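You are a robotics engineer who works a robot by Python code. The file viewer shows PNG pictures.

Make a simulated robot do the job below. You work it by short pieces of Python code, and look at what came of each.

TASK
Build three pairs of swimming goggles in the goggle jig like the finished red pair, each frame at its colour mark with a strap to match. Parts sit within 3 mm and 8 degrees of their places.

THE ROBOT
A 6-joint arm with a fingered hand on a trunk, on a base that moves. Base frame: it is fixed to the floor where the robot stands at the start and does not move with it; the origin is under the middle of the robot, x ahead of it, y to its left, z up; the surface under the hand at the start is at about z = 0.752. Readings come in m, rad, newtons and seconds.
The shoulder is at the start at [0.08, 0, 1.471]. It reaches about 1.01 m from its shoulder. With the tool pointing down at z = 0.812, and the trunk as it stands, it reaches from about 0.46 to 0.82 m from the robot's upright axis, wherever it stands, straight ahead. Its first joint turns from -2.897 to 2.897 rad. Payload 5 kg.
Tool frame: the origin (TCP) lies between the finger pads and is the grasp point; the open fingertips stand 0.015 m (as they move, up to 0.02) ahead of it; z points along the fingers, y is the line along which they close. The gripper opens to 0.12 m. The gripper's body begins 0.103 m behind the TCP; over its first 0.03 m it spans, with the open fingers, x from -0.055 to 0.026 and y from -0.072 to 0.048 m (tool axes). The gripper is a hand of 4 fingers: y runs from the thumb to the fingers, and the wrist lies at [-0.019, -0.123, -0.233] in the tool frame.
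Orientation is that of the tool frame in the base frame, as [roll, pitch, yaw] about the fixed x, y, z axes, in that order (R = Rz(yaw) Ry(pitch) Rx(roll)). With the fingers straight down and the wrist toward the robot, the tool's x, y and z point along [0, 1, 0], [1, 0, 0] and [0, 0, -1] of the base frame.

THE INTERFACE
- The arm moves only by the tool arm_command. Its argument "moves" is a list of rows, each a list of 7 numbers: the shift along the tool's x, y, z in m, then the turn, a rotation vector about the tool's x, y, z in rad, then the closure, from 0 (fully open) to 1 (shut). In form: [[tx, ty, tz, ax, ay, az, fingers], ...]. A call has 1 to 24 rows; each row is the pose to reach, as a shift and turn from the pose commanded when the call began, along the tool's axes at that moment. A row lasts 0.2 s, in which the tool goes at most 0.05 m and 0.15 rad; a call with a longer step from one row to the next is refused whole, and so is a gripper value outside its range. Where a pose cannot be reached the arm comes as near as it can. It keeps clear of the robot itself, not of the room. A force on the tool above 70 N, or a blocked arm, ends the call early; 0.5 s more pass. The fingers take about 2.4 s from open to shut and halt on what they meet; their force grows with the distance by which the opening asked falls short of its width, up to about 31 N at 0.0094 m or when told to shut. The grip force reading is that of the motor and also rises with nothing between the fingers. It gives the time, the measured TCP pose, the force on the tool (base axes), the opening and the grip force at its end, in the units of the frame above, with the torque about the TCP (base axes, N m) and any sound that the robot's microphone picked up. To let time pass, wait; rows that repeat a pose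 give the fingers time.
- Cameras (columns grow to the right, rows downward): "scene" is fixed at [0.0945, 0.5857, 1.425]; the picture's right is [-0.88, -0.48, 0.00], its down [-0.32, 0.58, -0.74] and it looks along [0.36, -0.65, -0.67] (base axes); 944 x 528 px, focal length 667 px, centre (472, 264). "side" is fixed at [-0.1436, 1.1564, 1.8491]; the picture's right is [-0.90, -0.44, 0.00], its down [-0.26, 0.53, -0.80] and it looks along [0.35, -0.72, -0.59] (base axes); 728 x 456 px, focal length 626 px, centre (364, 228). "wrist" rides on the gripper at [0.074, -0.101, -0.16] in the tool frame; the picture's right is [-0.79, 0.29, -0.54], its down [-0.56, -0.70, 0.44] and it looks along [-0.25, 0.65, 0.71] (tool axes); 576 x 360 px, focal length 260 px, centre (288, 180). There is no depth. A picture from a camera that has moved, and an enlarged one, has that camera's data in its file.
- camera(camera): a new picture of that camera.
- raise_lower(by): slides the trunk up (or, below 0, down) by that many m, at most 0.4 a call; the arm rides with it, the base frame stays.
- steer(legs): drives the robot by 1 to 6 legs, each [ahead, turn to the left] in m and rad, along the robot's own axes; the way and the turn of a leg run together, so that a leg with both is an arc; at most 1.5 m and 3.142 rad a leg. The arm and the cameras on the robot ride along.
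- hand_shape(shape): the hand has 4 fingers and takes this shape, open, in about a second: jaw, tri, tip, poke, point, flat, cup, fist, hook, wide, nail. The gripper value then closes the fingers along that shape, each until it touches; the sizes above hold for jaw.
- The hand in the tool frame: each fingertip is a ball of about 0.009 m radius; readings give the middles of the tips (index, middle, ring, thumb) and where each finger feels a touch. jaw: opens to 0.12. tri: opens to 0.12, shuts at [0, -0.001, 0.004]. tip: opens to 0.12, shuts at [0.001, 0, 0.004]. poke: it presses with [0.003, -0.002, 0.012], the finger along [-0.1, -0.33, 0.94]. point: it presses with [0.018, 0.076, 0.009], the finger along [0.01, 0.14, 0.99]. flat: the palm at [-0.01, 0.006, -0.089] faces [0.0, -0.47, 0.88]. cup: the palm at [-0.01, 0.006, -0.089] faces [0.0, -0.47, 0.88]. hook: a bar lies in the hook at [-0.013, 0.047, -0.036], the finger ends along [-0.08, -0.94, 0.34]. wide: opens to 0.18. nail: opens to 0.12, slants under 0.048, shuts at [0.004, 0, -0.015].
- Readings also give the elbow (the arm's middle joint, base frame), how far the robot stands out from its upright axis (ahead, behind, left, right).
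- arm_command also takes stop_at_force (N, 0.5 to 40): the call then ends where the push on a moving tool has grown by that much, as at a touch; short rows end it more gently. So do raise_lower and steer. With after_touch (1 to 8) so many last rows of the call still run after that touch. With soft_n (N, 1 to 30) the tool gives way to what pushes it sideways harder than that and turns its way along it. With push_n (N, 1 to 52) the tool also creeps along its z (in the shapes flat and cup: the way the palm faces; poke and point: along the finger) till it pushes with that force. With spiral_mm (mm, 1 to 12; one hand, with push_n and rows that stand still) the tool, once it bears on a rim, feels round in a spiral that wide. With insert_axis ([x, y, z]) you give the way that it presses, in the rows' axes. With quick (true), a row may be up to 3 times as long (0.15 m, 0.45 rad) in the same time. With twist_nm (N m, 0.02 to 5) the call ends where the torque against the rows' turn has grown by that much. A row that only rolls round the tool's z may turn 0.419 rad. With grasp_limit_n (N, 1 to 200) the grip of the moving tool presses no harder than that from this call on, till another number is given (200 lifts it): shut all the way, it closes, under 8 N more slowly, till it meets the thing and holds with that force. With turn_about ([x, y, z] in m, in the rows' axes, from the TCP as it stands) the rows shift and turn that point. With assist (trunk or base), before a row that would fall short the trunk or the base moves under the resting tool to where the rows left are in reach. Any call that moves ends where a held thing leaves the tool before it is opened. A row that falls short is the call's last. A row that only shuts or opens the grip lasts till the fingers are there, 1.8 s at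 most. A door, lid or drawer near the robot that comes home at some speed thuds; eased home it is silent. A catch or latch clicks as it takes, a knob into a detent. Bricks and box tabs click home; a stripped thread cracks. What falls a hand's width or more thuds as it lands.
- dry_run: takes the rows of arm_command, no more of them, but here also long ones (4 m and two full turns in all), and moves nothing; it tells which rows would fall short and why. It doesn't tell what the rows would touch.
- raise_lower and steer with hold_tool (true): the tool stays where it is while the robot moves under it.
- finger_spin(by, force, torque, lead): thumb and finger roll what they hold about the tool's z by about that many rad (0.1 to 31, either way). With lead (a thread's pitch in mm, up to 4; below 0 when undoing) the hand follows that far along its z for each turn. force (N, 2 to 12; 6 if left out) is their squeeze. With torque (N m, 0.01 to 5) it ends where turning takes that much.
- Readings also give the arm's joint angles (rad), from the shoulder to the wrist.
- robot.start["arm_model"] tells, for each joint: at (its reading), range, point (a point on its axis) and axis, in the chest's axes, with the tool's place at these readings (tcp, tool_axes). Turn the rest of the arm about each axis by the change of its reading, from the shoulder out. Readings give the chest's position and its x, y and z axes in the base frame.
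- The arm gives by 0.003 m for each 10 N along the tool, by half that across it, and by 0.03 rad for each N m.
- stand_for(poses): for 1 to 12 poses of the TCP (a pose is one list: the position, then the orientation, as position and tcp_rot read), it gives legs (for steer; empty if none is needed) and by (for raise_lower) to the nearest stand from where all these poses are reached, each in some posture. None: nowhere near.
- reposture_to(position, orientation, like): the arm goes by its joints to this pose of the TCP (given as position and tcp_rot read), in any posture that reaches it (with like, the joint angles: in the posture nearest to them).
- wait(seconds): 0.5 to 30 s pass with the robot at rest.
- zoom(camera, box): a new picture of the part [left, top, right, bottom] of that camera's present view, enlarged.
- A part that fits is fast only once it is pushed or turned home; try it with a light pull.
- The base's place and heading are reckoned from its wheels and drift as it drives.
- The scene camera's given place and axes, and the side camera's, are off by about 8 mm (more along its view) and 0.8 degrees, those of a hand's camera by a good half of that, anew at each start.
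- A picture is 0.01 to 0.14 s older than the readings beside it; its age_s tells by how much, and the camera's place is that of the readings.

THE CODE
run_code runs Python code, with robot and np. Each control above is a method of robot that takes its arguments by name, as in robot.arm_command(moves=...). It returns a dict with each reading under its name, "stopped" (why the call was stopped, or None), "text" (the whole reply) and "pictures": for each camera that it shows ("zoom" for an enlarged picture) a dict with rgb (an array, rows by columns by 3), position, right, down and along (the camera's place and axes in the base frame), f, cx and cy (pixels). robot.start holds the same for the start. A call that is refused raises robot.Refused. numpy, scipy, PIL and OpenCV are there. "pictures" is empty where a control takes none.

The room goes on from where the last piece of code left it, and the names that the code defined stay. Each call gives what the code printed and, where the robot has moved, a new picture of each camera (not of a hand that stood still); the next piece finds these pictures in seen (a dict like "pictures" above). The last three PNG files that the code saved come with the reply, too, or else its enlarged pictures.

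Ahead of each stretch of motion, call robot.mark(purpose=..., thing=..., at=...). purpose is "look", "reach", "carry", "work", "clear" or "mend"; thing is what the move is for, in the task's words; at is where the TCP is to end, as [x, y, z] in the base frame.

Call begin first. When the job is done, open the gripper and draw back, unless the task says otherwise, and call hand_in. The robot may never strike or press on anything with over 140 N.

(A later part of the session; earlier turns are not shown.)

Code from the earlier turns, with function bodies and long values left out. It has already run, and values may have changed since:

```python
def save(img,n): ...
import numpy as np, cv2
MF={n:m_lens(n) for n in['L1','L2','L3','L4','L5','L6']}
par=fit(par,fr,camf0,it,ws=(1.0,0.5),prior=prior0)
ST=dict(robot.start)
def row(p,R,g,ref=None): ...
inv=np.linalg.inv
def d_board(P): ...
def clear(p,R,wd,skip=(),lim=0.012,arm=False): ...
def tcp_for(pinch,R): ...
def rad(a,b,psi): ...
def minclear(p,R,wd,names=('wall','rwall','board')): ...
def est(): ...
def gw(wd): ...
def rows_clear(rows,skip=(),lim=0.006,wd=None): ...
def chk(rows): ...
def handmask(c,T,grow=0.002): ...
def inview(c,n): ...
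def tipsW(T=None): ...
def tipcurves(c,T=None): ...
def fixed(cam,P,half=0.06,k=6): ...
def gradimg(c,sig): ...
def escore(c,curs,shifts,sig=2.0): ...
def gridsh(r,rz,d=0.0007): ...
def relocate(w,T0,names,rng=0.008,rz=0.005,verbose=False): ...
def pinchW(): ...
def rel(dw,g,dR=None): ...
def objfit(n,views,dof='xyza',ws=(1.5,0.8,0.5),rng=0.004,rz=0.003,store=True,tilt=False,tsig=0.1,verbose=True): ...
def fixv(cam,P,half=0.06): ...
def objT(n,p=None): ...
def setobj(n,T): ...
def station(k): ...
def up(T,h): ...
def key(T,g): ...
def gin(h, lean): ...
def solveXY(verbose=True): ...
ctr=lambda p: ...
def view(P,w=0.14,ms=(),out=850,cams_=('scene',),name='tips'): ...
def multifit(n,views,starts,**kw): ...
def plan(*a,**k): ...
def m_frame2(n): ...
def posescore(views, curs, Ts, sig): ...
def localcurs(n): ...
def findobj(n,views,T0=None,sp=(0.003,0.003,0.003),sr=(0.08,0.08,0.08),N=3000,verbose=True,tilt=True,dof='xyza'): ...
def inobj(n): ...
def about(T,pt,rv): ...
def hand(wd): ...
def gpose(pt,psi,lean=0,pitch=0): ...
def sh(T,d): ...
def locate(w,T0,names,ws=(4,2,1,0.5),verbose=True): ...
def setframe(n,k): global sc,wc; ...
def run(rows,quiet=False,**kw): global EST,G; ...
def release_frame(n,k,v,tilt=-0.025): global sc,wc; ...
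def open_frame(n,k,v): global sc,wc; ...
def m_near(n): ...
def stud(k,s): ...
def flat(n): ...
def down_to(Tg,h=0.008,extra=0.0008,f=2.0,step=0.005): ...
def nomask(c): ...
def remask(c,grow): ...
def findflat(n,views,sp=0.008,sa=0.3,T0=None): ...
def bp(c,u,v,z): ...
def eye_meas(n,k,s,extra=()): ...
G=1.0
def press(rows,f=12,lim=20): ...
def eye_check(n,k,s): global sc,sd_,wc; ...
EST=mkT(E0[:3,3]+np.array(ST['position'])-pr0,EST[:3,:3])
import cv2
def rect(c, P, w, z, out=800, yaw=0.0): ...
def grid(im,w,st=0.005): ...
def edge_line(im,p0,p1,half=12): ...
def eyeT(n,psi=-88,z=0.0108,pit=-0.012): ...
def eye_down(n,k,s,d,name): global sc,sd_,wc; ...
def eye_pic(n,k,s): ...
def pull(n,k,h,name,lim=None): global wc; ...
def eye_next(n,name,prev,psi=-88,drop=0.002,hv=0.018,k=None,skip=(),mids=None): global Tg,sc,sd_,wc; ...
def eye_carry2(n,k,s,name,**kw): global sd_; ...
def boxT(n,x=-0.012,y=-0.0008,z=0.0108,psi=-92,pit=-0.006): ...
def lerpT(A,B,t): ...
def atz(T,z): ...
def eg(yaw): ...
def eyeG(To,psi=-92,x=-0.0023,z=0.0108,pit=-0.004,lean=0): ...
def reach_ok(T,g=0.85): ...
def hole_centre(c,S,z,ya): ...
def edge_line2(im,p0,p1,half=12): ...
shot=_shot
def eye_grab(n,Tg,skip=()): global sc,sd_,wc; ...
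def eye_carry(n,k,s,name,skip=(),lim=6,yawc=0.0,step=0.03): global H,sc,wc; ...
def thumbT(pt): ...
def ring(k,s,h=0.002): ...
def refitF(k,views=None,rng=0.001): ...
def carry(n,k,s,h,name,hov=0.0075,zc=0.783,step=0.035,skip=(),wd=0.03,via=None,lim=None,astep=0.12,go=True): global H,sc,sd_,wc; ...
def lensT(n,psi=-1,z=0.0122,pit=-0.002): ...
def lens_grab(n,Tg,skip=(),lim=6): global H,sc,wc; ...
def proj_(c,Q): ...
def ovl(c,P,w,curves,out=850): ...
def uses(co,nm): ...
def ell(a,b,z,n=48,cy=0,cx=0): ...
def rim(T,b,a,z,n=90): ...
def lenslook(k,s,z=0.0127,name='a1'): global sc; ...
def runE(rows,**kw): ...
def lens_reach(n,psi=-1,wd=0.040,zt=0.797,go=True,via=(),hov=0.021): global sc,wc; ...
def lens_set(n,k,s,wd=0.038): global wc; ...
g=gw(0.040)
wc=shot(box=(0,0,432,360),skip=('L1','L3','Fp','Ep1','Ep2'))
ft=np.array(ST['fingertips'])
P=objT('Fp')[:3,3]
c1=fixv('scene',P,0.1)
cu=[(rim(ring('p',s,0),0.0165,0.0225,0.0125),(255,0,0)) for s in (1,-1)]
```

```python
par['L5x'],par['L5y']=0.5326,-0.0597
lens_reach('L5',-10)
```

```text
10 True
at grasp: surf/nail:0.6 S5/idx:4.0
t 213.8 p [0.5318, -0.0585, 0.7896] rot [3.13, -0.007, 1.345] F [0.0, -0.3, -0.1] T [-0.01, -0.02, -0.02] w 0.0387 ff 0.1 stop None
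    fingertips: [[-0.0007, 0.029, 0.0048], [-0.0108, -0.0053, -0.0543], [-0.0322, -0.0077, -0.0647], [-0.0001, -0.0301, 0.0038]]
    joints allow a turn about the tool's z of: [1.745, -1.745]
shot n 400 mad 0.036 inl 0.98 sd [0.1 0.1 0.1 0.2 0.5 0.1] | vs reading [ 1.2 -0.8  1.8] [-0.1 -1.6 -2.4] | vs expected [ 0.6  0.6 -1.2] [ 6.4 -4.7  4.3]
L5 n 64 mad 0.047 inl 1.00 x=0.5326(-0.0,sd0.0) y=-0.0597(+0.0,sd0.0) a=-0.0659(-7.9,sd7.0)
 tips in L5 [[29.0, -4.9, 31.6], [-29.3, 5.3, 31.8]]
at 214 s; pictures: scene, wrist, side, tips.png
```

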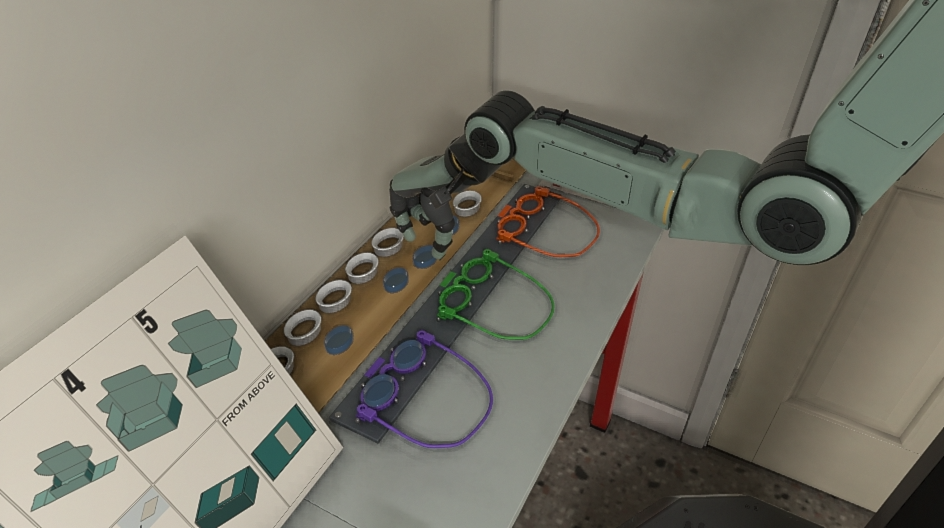

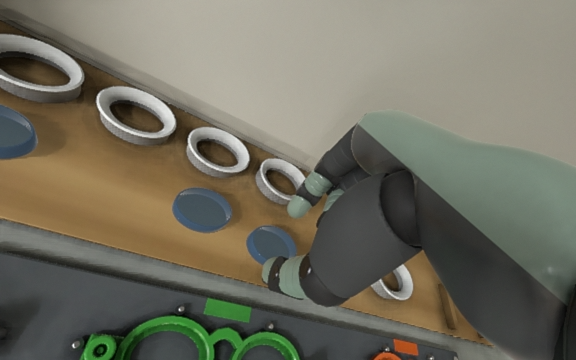

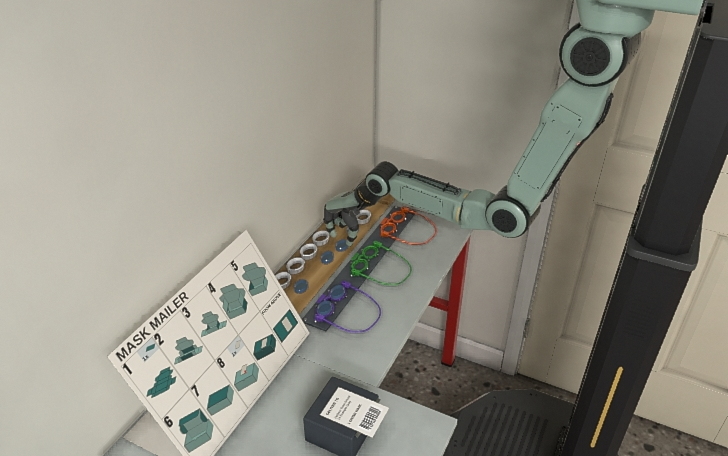

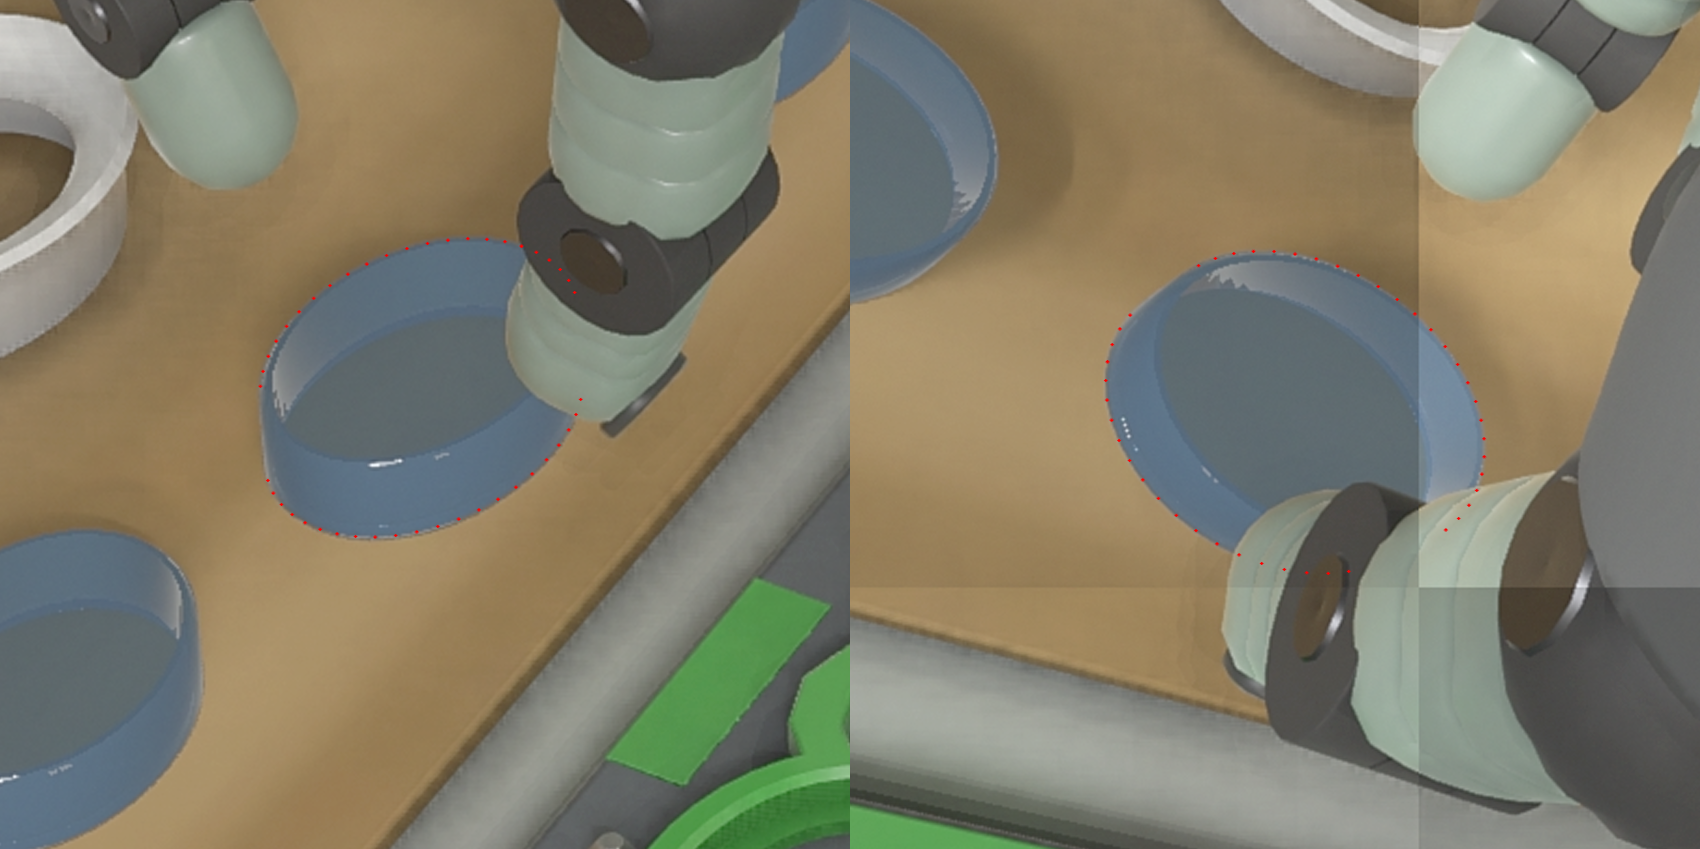

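```python
for k in 'ogp': refitF(k)
lens_grab('L5',lensT('L5',psi=-10,pit=-0.01))
```

```text
Fo n 78 mad 0.104 inl 0.90 x=0.4483(+0.1,sd0.0) y=-0.2243(+0.0,sd0.1) a=-0.0162(+1.2,sd0.8)
Fg n 79 mad 0.089 inl 0.95 x=0.4472(-0.0,sd0.0) y=-0.0348(-0.0,sd0.1) a=0.0124(+0.4,sd0.9)
Fp n 48 mad 0.090 inl 1.00 x=0.4468(+0.0,sd0.0) y=0.1559(-0.0,sd0.1) a=0.0054(+3.2,sd1.0)
t 215.9 p [0.5305, -0.0606, 0.7703] rot [3.133, -0.002, 1.329] F [0.4, -0.6, 0.6] T [-0.02, -0.04, -0.01] w 0.0387 ff 0.1 stop stopped in row 6: the force on the tool changed by as much as was asked; the commanded pose now lies on the row's line, as far along as the tool got
    fingertips: [[-0.0007, 0.029, 0.0048], [-0.0108, -0.0053, -0.0543], [-0.0322, -0.0077, -0.0647], [0.0005, -0.032, 0.0041]]
    touch: [[0.0046, 0.0321, 0.0158], -, -, -]
    joints allow a turn about the tool's z of: [1.571, -1.571]
    stopped in row 6: the force on the tool changed by as much as was asked; the commanded pose now lies on the row's line, as far along as the tool got
t 217.0 p [0.5309, -0.0607, 0.7707] rot [3.129, -0.002, 1.331] F [1.1, -0.1, 2.7] T [-0.01, -0.08, 0.01] w 0.0291 ff 0.2 stop None
    mean force: [-0.29, 0.26, 1.88]
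    fingertips: [[0.0008, 0.0224, 0.0048], [-0.0108, -0.0053, -0.0543], [-0.0322, -0.0077, -0.0647], [-0.0004, -0.0298, 0.004]]
    touch: [[0.004, 0.0236, 0.0161], -, -, [0.0036, -0.0347, 0.0164]]
    joints allow a turn about the tool's z of: [1.745, -1.571]
shot n 387 mad 0.045 inl 0.98 sd [0.1 0.1 0.1 0.2 0.5 0.1] | vs reading [1.6 1.  1. ] [-1.5 -1.9 -3.3] | vs expected [ 0.4  1.7 -0.8] [-1.5 -1.9 -3.3]
L5 n 17 mad 0.074 inl 0.94 x=0.5298(-2.7,sd0.1) y=-0.0588(+0.9,sd0.1) a=-0.0474(+18.5,sd18.2)
 tips in L5 [[24.9, -4.4, 11.9], [-26.5, 4.6, 11.9]] touch [26.9 -1.5  0.6] touch [-30.4   9.4  -0.5]
at 217 s; pictures: scene, wrist, side, tips.png
```

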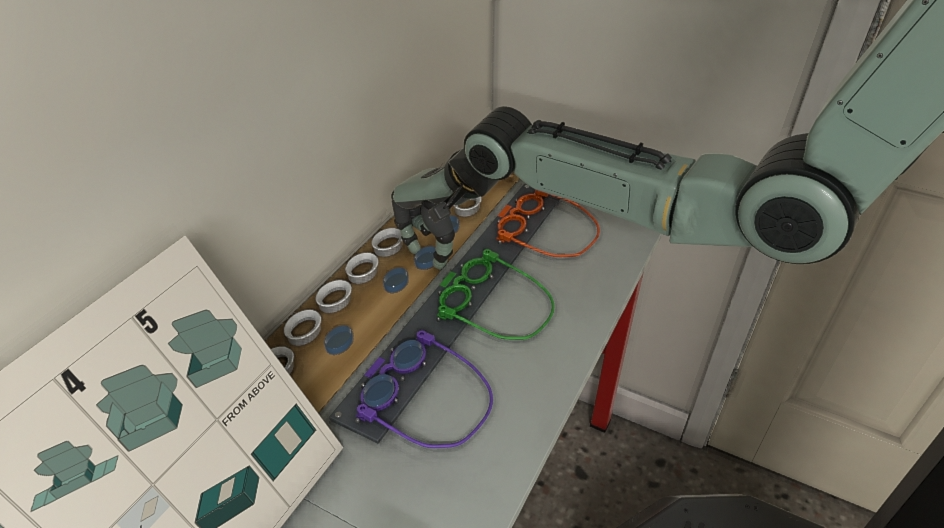

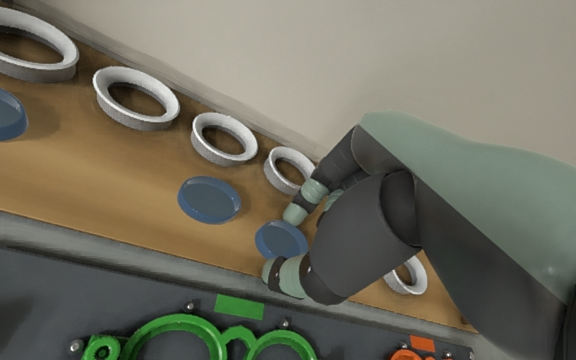

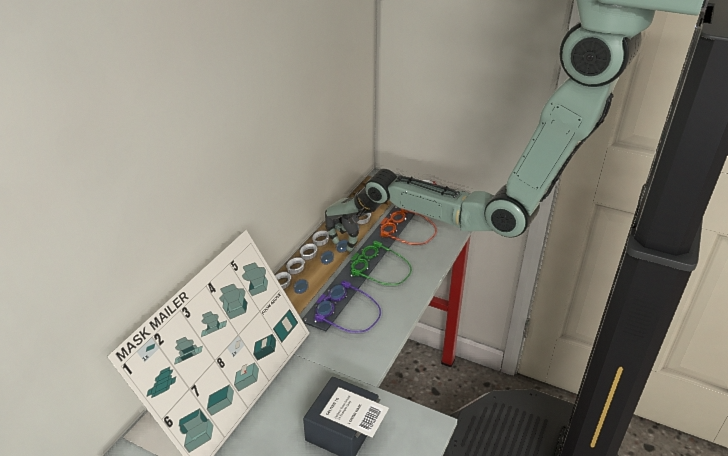

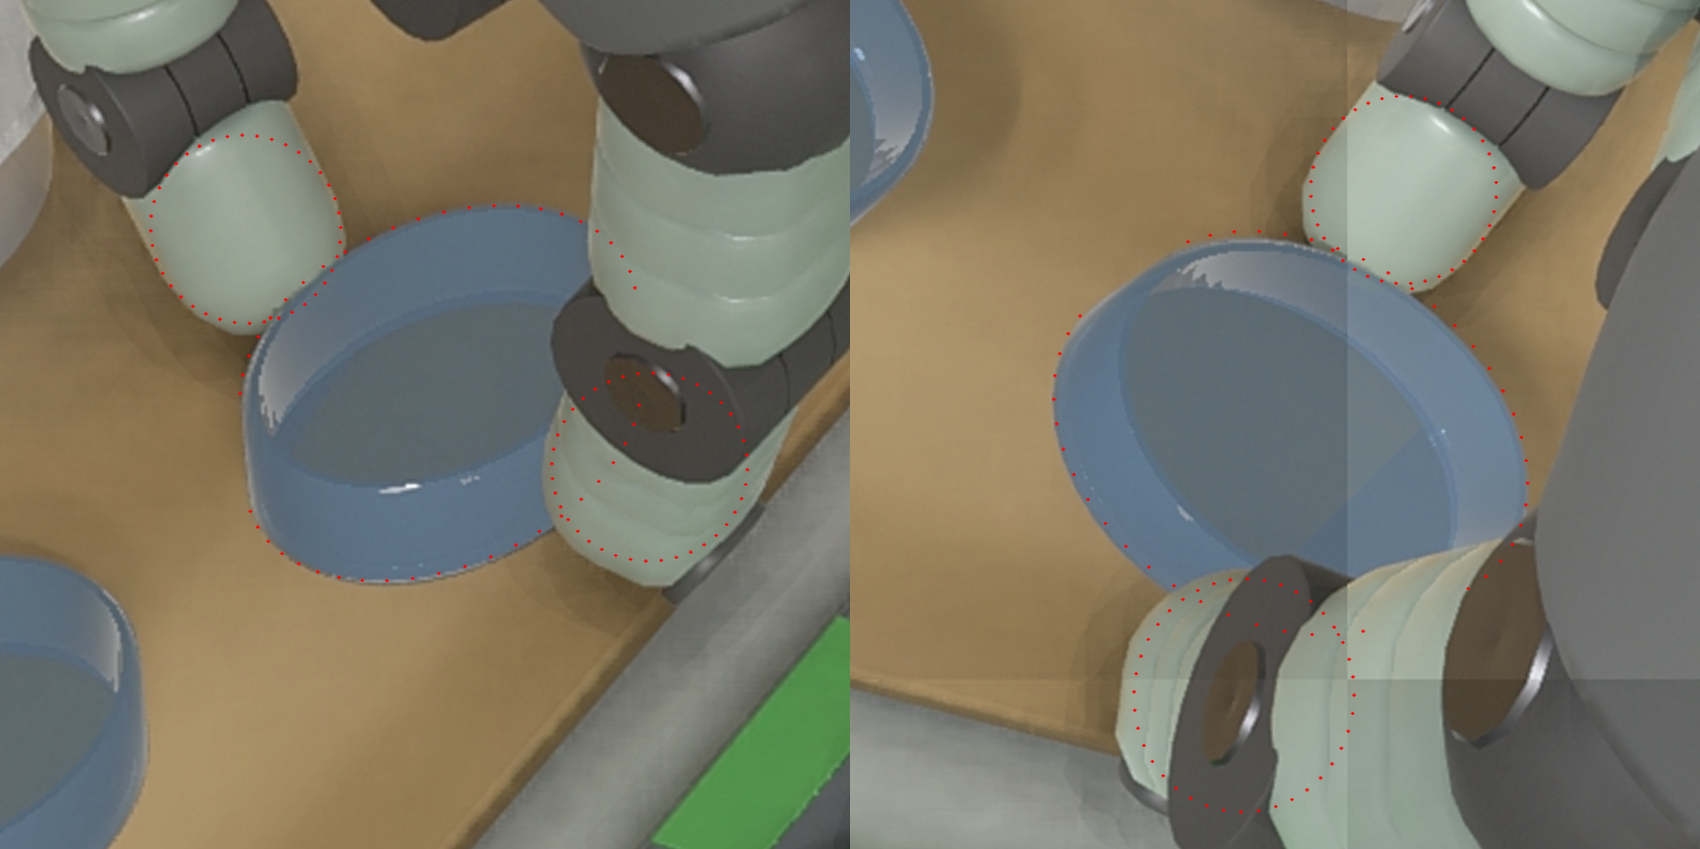

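```python
robot.mark(purpose='mend',thing='lens',at=[float(v) for v in EST[:3,3]+[0,0,0.001]])
ti=(EST@np.r_[ST['fingertips'][0],1])[:3]
T1=sh(about(EST,ti,0.026*EST[:3,0]),[0.0005,0,0.0012]); g=gw(0.035)
r=runE([row(*key(T1,G),est()),row(*key(T1,g),est())]); inobj('L5')
r=run([rel([0,0,0],g),rel([0,0,0],g),rel([0,0,0],1.0)],grasp_limit_n=6,push_n=2.0)
wc=shot(box=(0,0,432,360),skip=('L5',)); P=objT('L5')[:3,3]; sc=fixv('scene',P,0.06)
objfit('L5',[wc,sc],rng=0.002,rz=0,ws=(0.8,0.5),dof='xya'); inobj('L5'); H=inv(EST)@objT('L5')
view(P,0.08,[MF['L5']]+tipcurves(wc),cams_=(sc,))
```

```text
t 218.8 p [0.5324, -0.0601, 0.7704] rot [-3.128, 0.003, 1.329] F [-0.6, -1.1, 0.8] T [-0.05, 0.01, -0.03] w 0.0337 ff 0.1 stop None
    fingertips: [[0.0016, 0.0253, 0.005], [-0.0114, -0.0037, -0.0546], [-0.0322, -0.0077, -0.0647], [0.0, -0.0322, 0.0036]]
    touch: [[0.0032, 0.0268, 0.0165], -, -, -]
    joints allow a turn about the tool's z of: [1.571, -1.571]
 tips in L5 [[29.3, -3.5, 10.8], [-27.4, 6.1, 12.8]] touch [30.9 -2.2 -0.7]
t 220.3 p [0.5324, -0.0601, 0.77] rot [-3.128, 0.003, 1.329] F [0.5, -0.7, 1.6] T [-0.03, 0.0, -0.01] w 0.0249 ff 6.0 stop None
    mean force: [0.36, 0.04, 2.1]
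    fingertips: [[0.0013, 0.0186, 0.0048], [-0.0112, -0.0051, -0.0614], [-0.0326, -0.0079, -0.0711], [-0.0003, -0.0266, 0.0037]]
    touch: [[0.0011, 0.0135, 0.0059], -, -, [0.0007, -0.02, 0.0063]]
    joints allow a turn about the tool's z of: [1.571, -1.571]
shot n 372 mad 0.035 inl 0.98 sd [0.1 0.1 0.1 0.2 0.5 0.1] | vs reading [0.9 0.2 2.1] [ 0.2 -2.4 -1.4] | vs expected [-0.7 -0.8  1.1] [ 0.2 -2.4 -1.4]
L5 n 35 mad 0.055 inl 0.94 x=0.5310(+1.1,sd0.1) y=-0.0591(-0.4,sd0.1) a=0.0145(+61.9,sd9.1)
 tips in L5 [[20.6, -4.3, 11.8], [-23.5, 5.7, 13.4]] touch [15.6 -3.2 10.7] touch [-16.9   5.   10.7]
at 220 s; pictures: scene, wrist, side, tips.png
```

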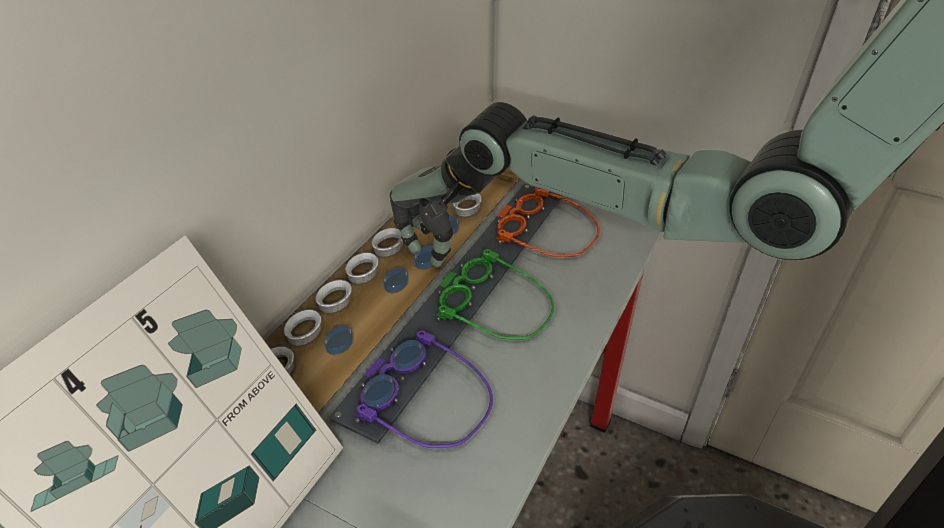

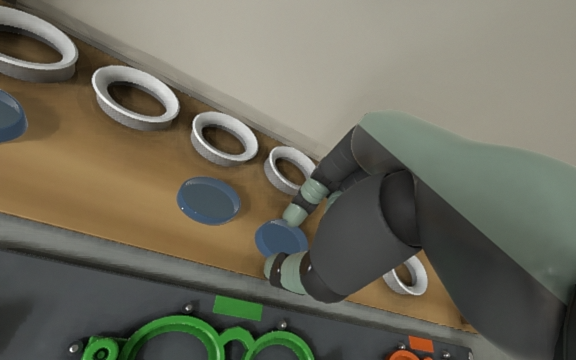

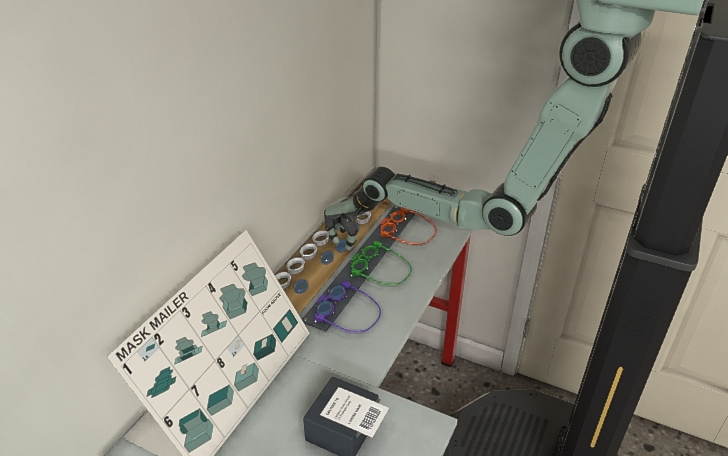

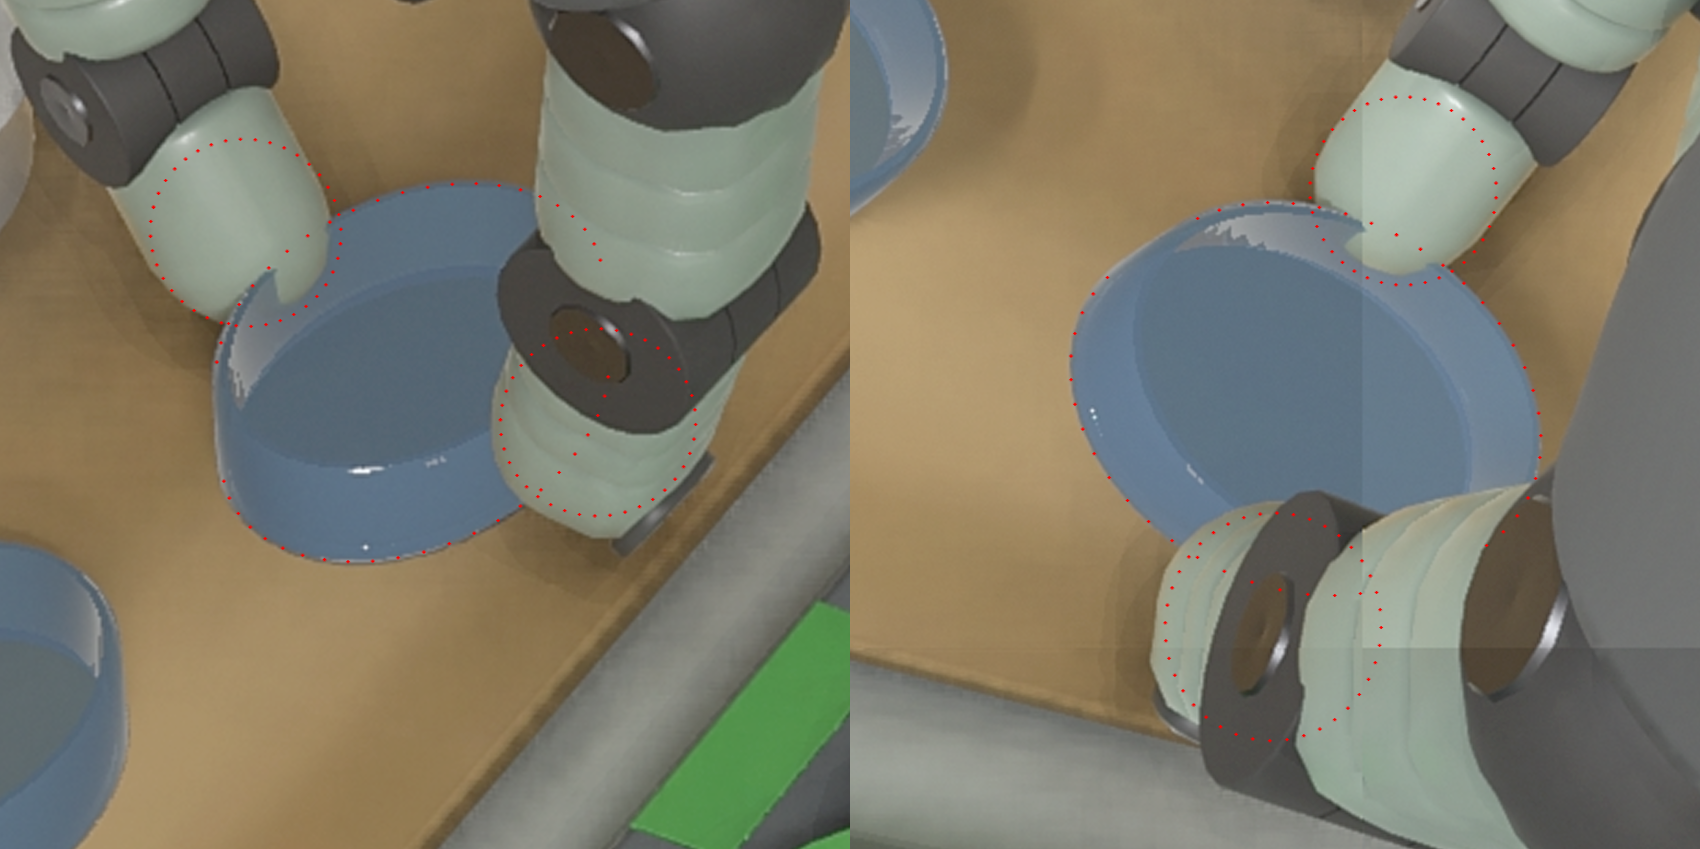

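```python
r=lcarry('L5','g',1,0.0015,'lens',lim=4.5)
```

```text
6 True
t 222.0 p [0.4464, -0.0033, 0.784] rot [-3.122, 0.002, 1.329] F [1.3, -0.1, 0.2] T [-0.01, 0.01, 0.0] w 0.0248 ff 4.4 stop None
    fingertips: [[0.0014, 0.0196, 0.0045], [-0.0108, -0.0038, -0.0671], [-0.0333, -0.0052, -0.0745], [-0.0003, -0.0266, 0.0037]]
    touch: [[0.0006, 0.013, 0.0063], -, -, [-0.0009, -0.0189, 0.0071]]
    joints allow a turn about the tool's z of: [2.618, -2.967]
shot n 573 mad 0.044 inl 0.99 sd [0.  0.  0.1 0.2 0.2 0.1] | vs reading [ 2.  -0.1  1.2] [-2.4  1.1 -2.5] | vs expected [-0.7 -0.8 -0.1] [-0.2  9.   1. ]
pred [-0.8 -0.8  7.4]
 tips in L5 [[21.6, -4.5, 12.1], [-23.5, 5.7, 13.4]] touch [15.  -3.6 10.3] touch [-16.3   3.1   9.9]
at 222 s; pictures: scene, wrist, side, a1.png
```

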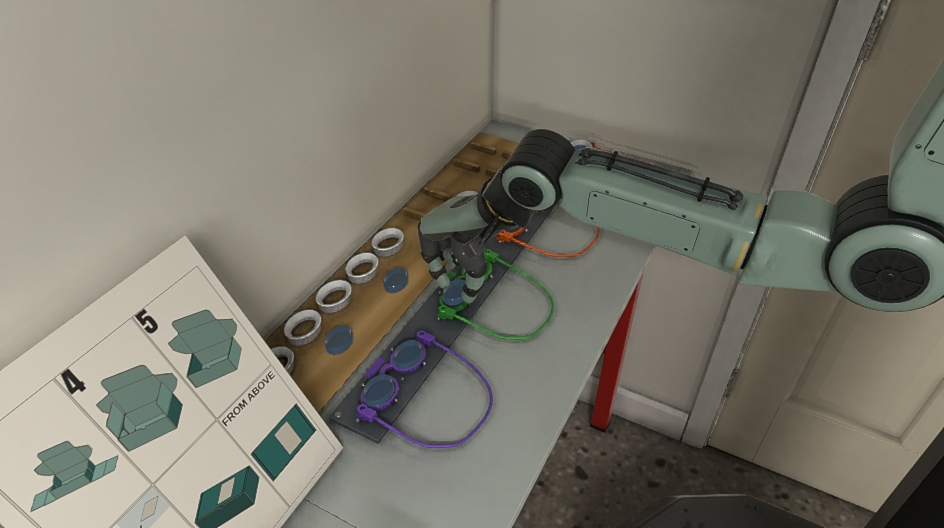

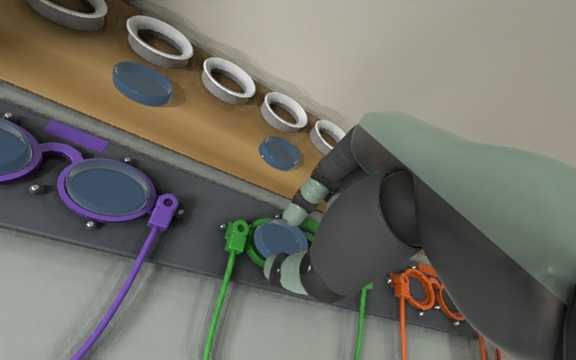

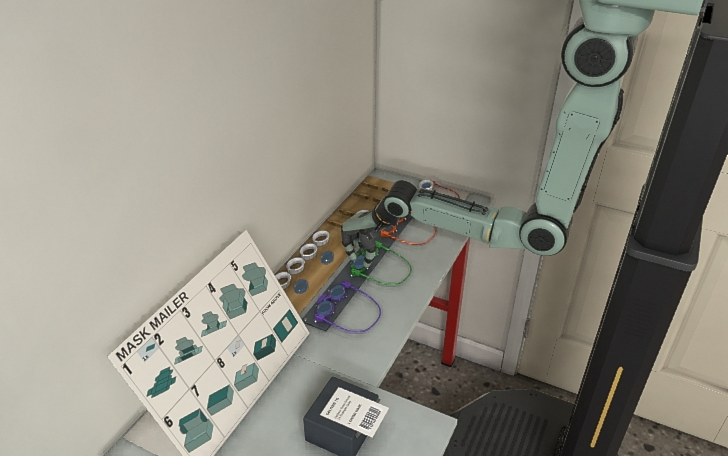

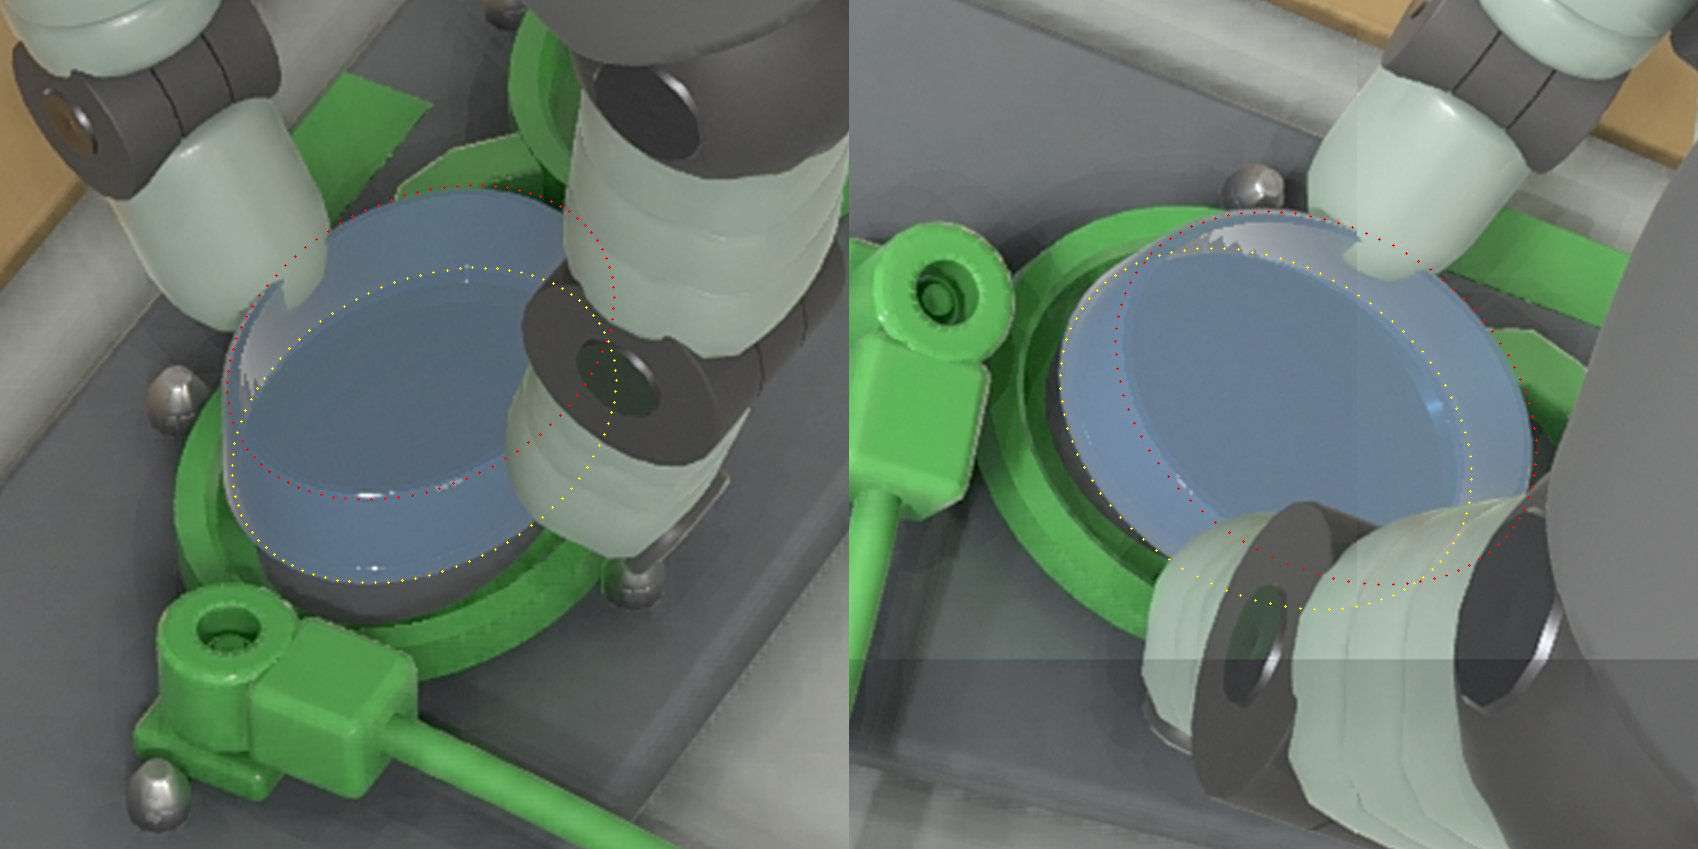

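```python
H=inv(EST)@sh(objT('L5'),[0.0003,0.0003,-0.0002])
lens_set('L5','g',1)
```

```text
t 223.2 p [0.4476, -0.0029, 0.7759] rot [-3.133, 0.003, 1.321] F [-0.6, -0.4, 2.3] T [0.0, 0.04, -0.01] w 0.0247 ff 4.1 stop None
    fingertips: [[0.0014, 0.0196, 0.0045], [-0.0108, -0.0038, -0.0671], [-0.0333, -0.0052, -0.0745], [-0.0003, -0.0266, 0.0037]]
    touch: [[0.0011, 0.0141, 0.0068], -, -, [-0.0005, -0.0192, 0.0062]]
    joints allow a turn about the tool's z of: [2.618, -2.793]
shot n 574 mad 0.049 inl 0.98 sd [0.  0.  0.1 0.2 0.2 0.1] | vs reading [1.2 0.  2.3] [-1.1 -0.3 -3.2] | vs expected [0.  0.  0.6] [-2.6 -2.8 -7.6]
pred [0.1 0.  0.1]
 tips in Fg [[21.3, 28.1, 13.9], [-23.7, 38.6, 15.1]] touch [15.9 29.3 11.7] touch [-16.7  36.5  12.5]
t 224.8 p [0.4483, -0.0017, 0.7765] rot [-3.131, 0.003, 1.321] F [0.3, -0.1, -0.4] T [-0.01, 0.01, 0.03] w 0.0403 ff 0.1 stop None
    mean force: [-0.03, -0.03, 0.88]
    fingertips: [[-0.0004, 0.0296, 0.0054], [-0.0116, -0.0051, -0.0566], [-0.0323, -0.0076, -0.066], [-0.0007, -0.0294, 0.0051]]
    joints allow a turn about the tool's z of: [2.618, -2.793]
shot n 497 mad 0.043 inl 0.98 sd [0.  0.1 0.1 0.2 0.3 0.2] | vs reading [ 0.5 -1.   0.8] [-1.6 -1.7 -3. ] | vs expected [-0.8 -1.1 -1.5] [0.  0.6 0.1]
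Fg n 37 mad 0.059 inl 0.92 x=0.4474(+0.3,sd0.1) y=-0.0345(+0.3,sd0.0) a=0.0171(+4.6,sd3.3)
 tips in Fg [[30.2, 23.5, 12.0], [-26.7, 38.9, 12.8]]
at 225 s; pictures: scene, wrist, side, a1.png
```

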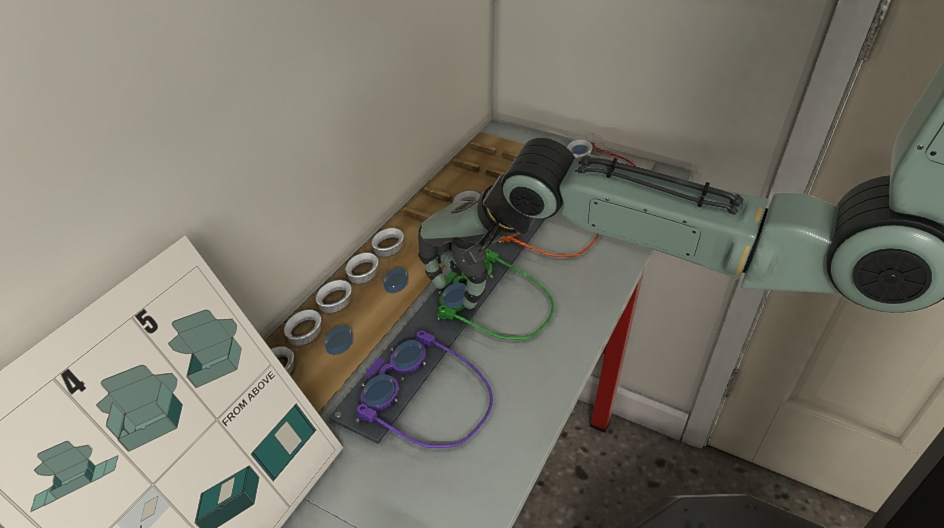

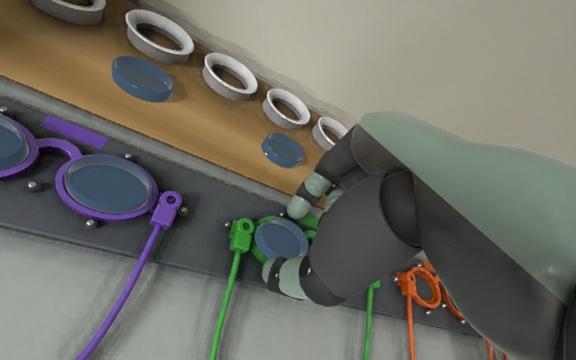

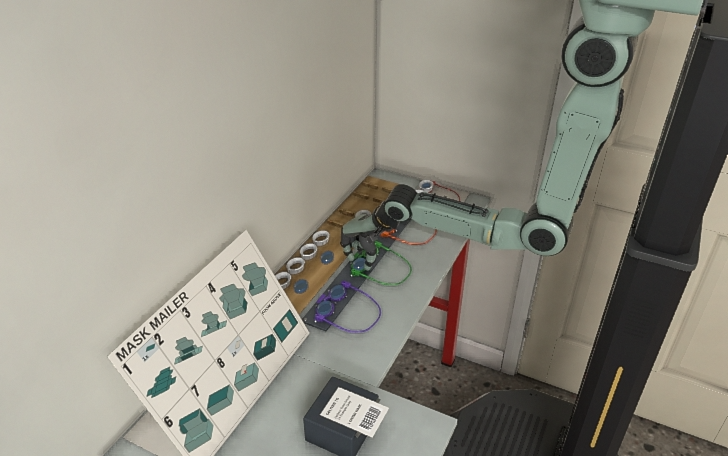

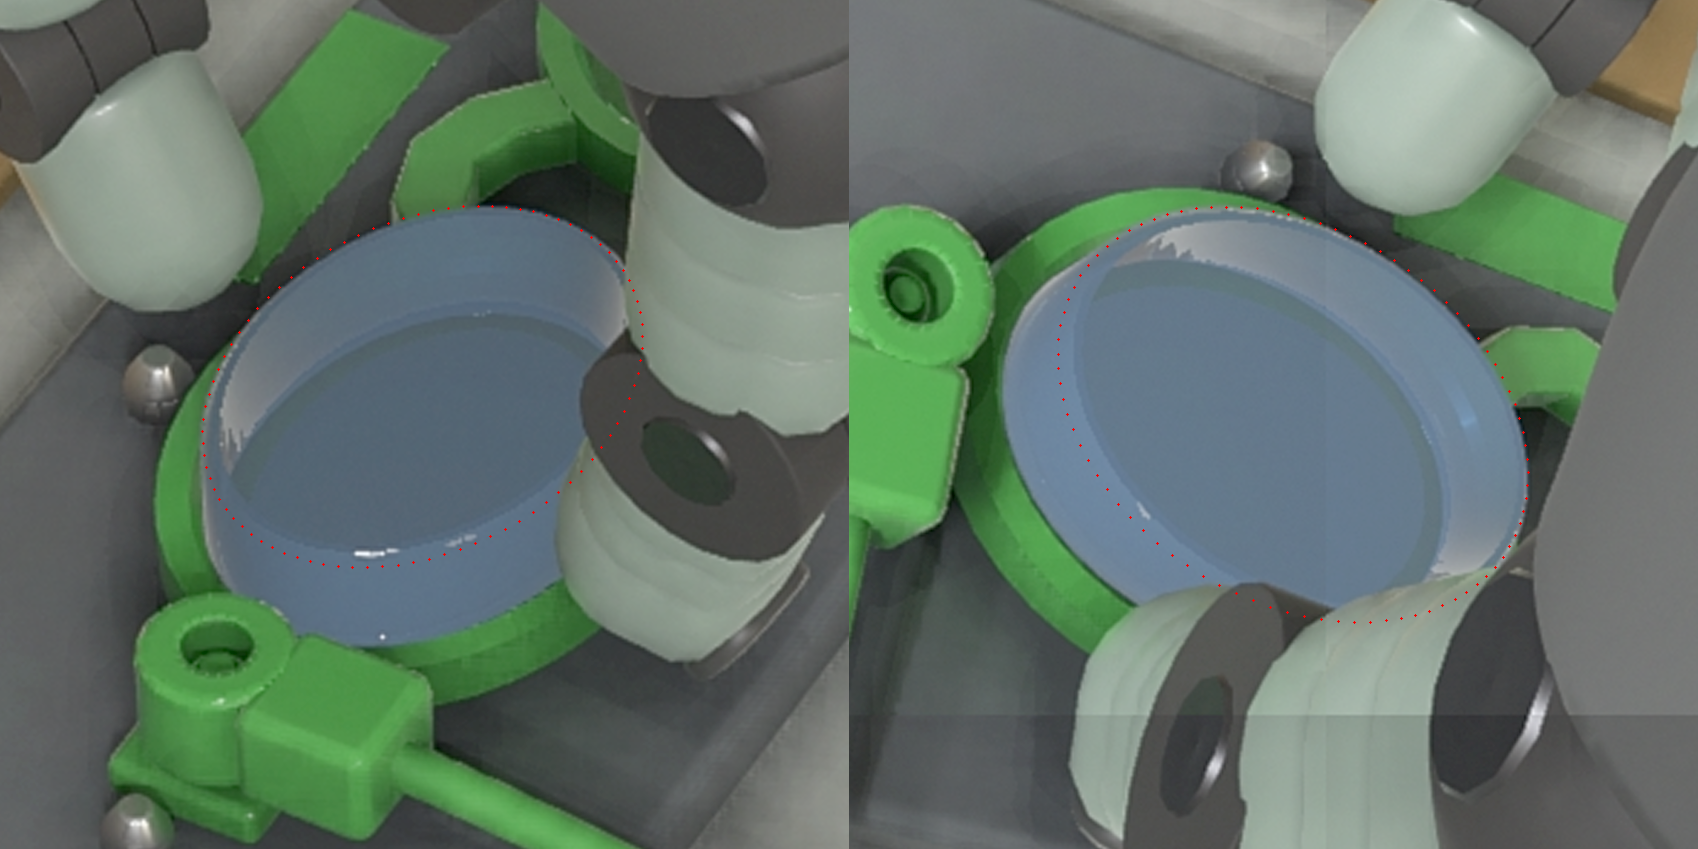

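```python
lens_reach('L6',-8)
```

```text
7 True
at grasp: surf/nail:0.6
t 226.7 p [0.5386, -0.1398, 0.7901] rot [3.138, 0.001, 1.427] F [0.0, 0.4, -0.8] T [-0.01, -0.05, 0.0] w 0.0399 ff 0.0 stop None
    fingertips: [[0.0007, 0.0293, 0.0052], [-0.012, -0.0039, -0.0567], [-0.0323, -0.0076, -0.066], [-0.0007, -0.0294, 0.0051]]
    joints allow a turn about the tool's z of: [1.92, -1.396]
shot n 297 mad 0.034 inl 0.98 sd [0.1 0.1 0.1 0.4 0.7 0.2] | vs reading [ 2.3 -0.6  2.3] [-0.3 -3.3  1.1] | vs expected [ 1.1  1.7 -0.2] [-0.4  3.2 -1.6]
L6 n 61 mad 0.028 inl 1.00 x=0.5399(-0.0,sd0.0) y=-0.1418(+0.1,sd0.0) a=-0.0069(-5.5,sd6.7)
 tips in L6 [[30.2, -1.9, 32.0], [-28.2, 4.7, 31.7]]
at 227 s; pictures: scene, wrist, side, tips.png
```

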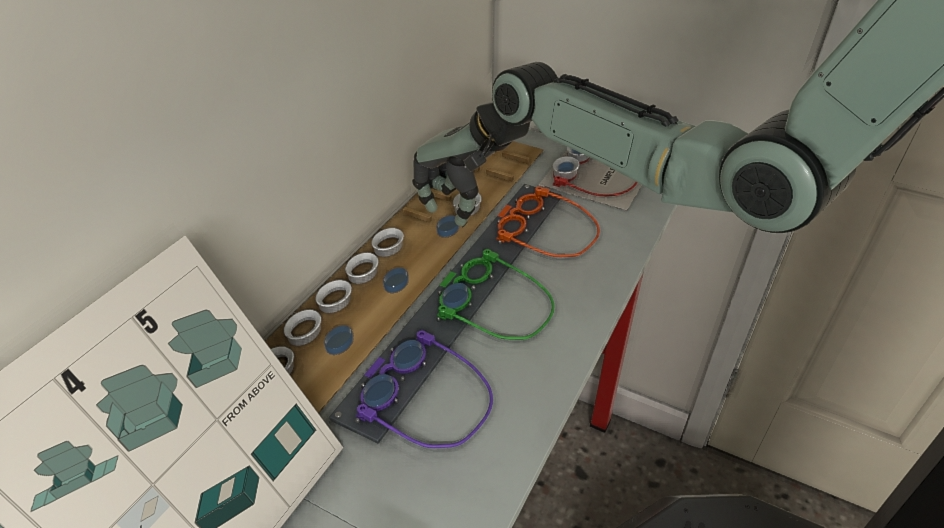

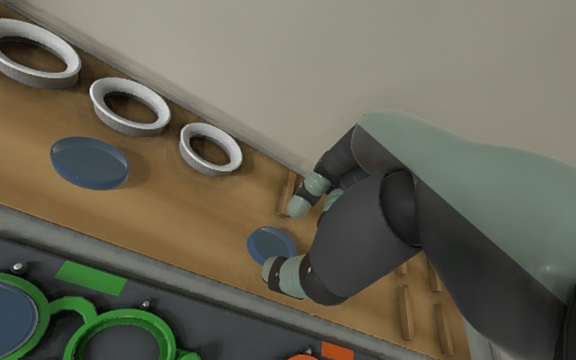

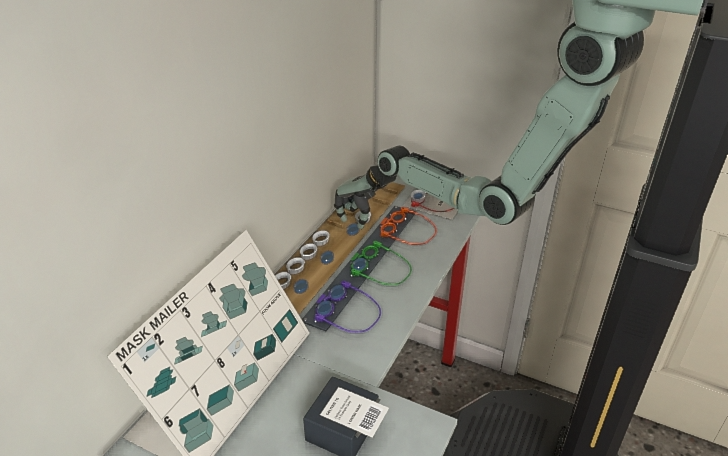

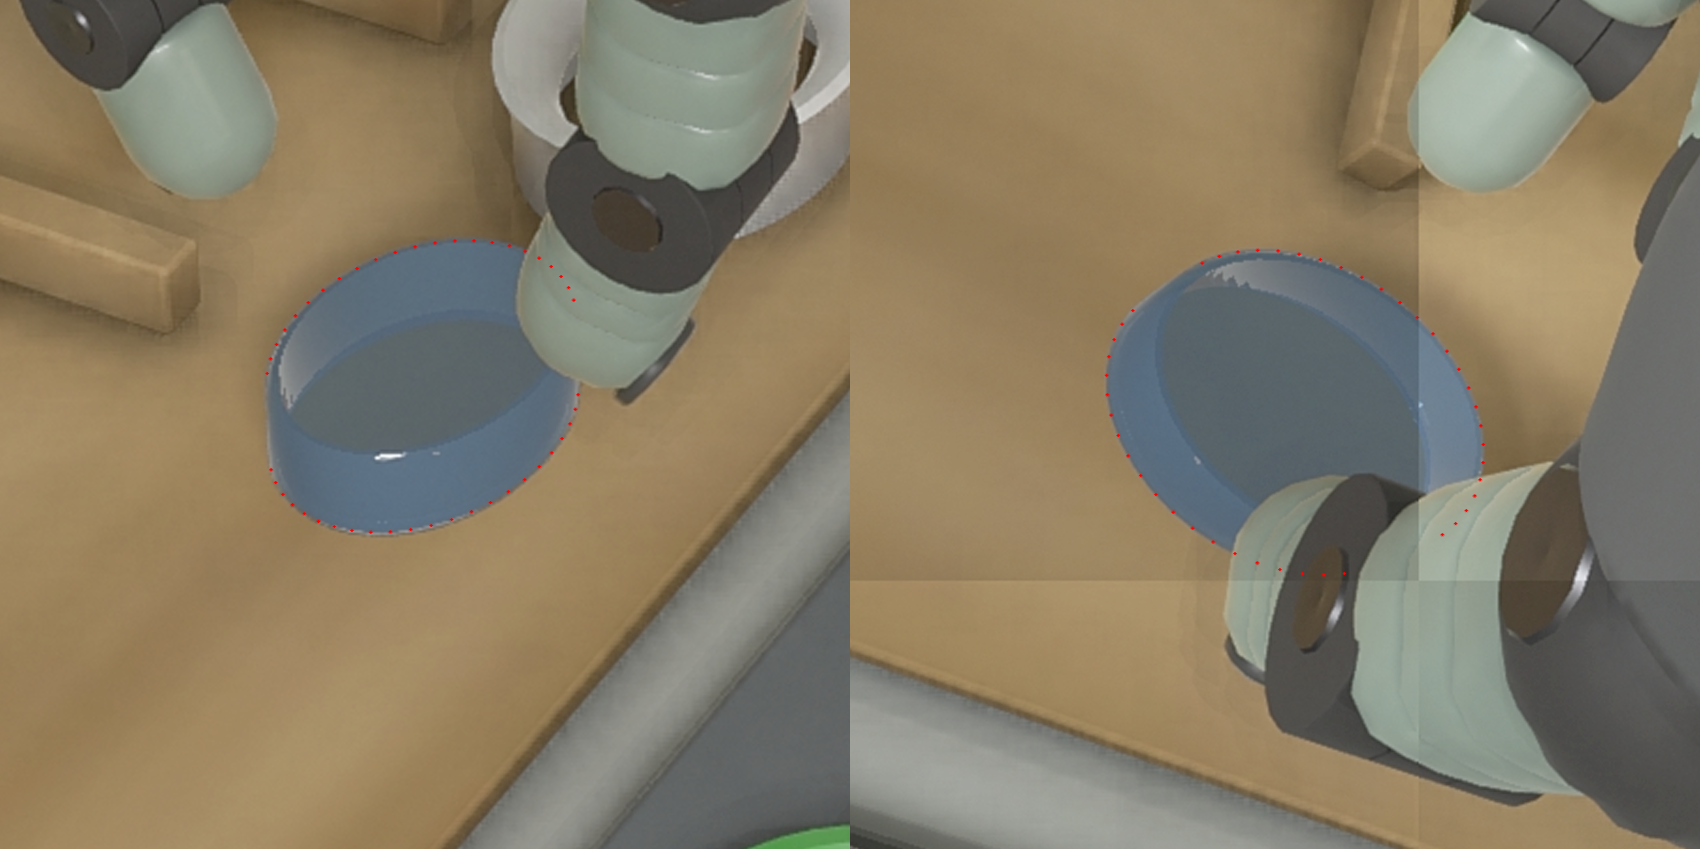

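```python
Tg=lensT('L6',psi=-8,pit=0.0)
Pc=np.array([0.56,-0.14,0]); ims=[]
for c,z in ((sc,0.7558),(sc,0.7645),(wc,0.7645)):
    im=grid(rect(c,Pc,0.08,z,out=560),0.08,0.01)
    for t in ([0,0.029,0.005],[0,-0.029,0.005]):
        q=(Tg@np.r_[t,1])[:3]; cv2.circle(im,(int(280-(q[1]-Pc[1])/0.08*560),int(280-(q[0]-Pc[0])/0.08*560)),int(0.009/0.08*560),(0,255,0),1)
    ims.append(im)
save(np.hstack(ims),'a1')
```

```text
at 227 s; pictures: a1.png
```

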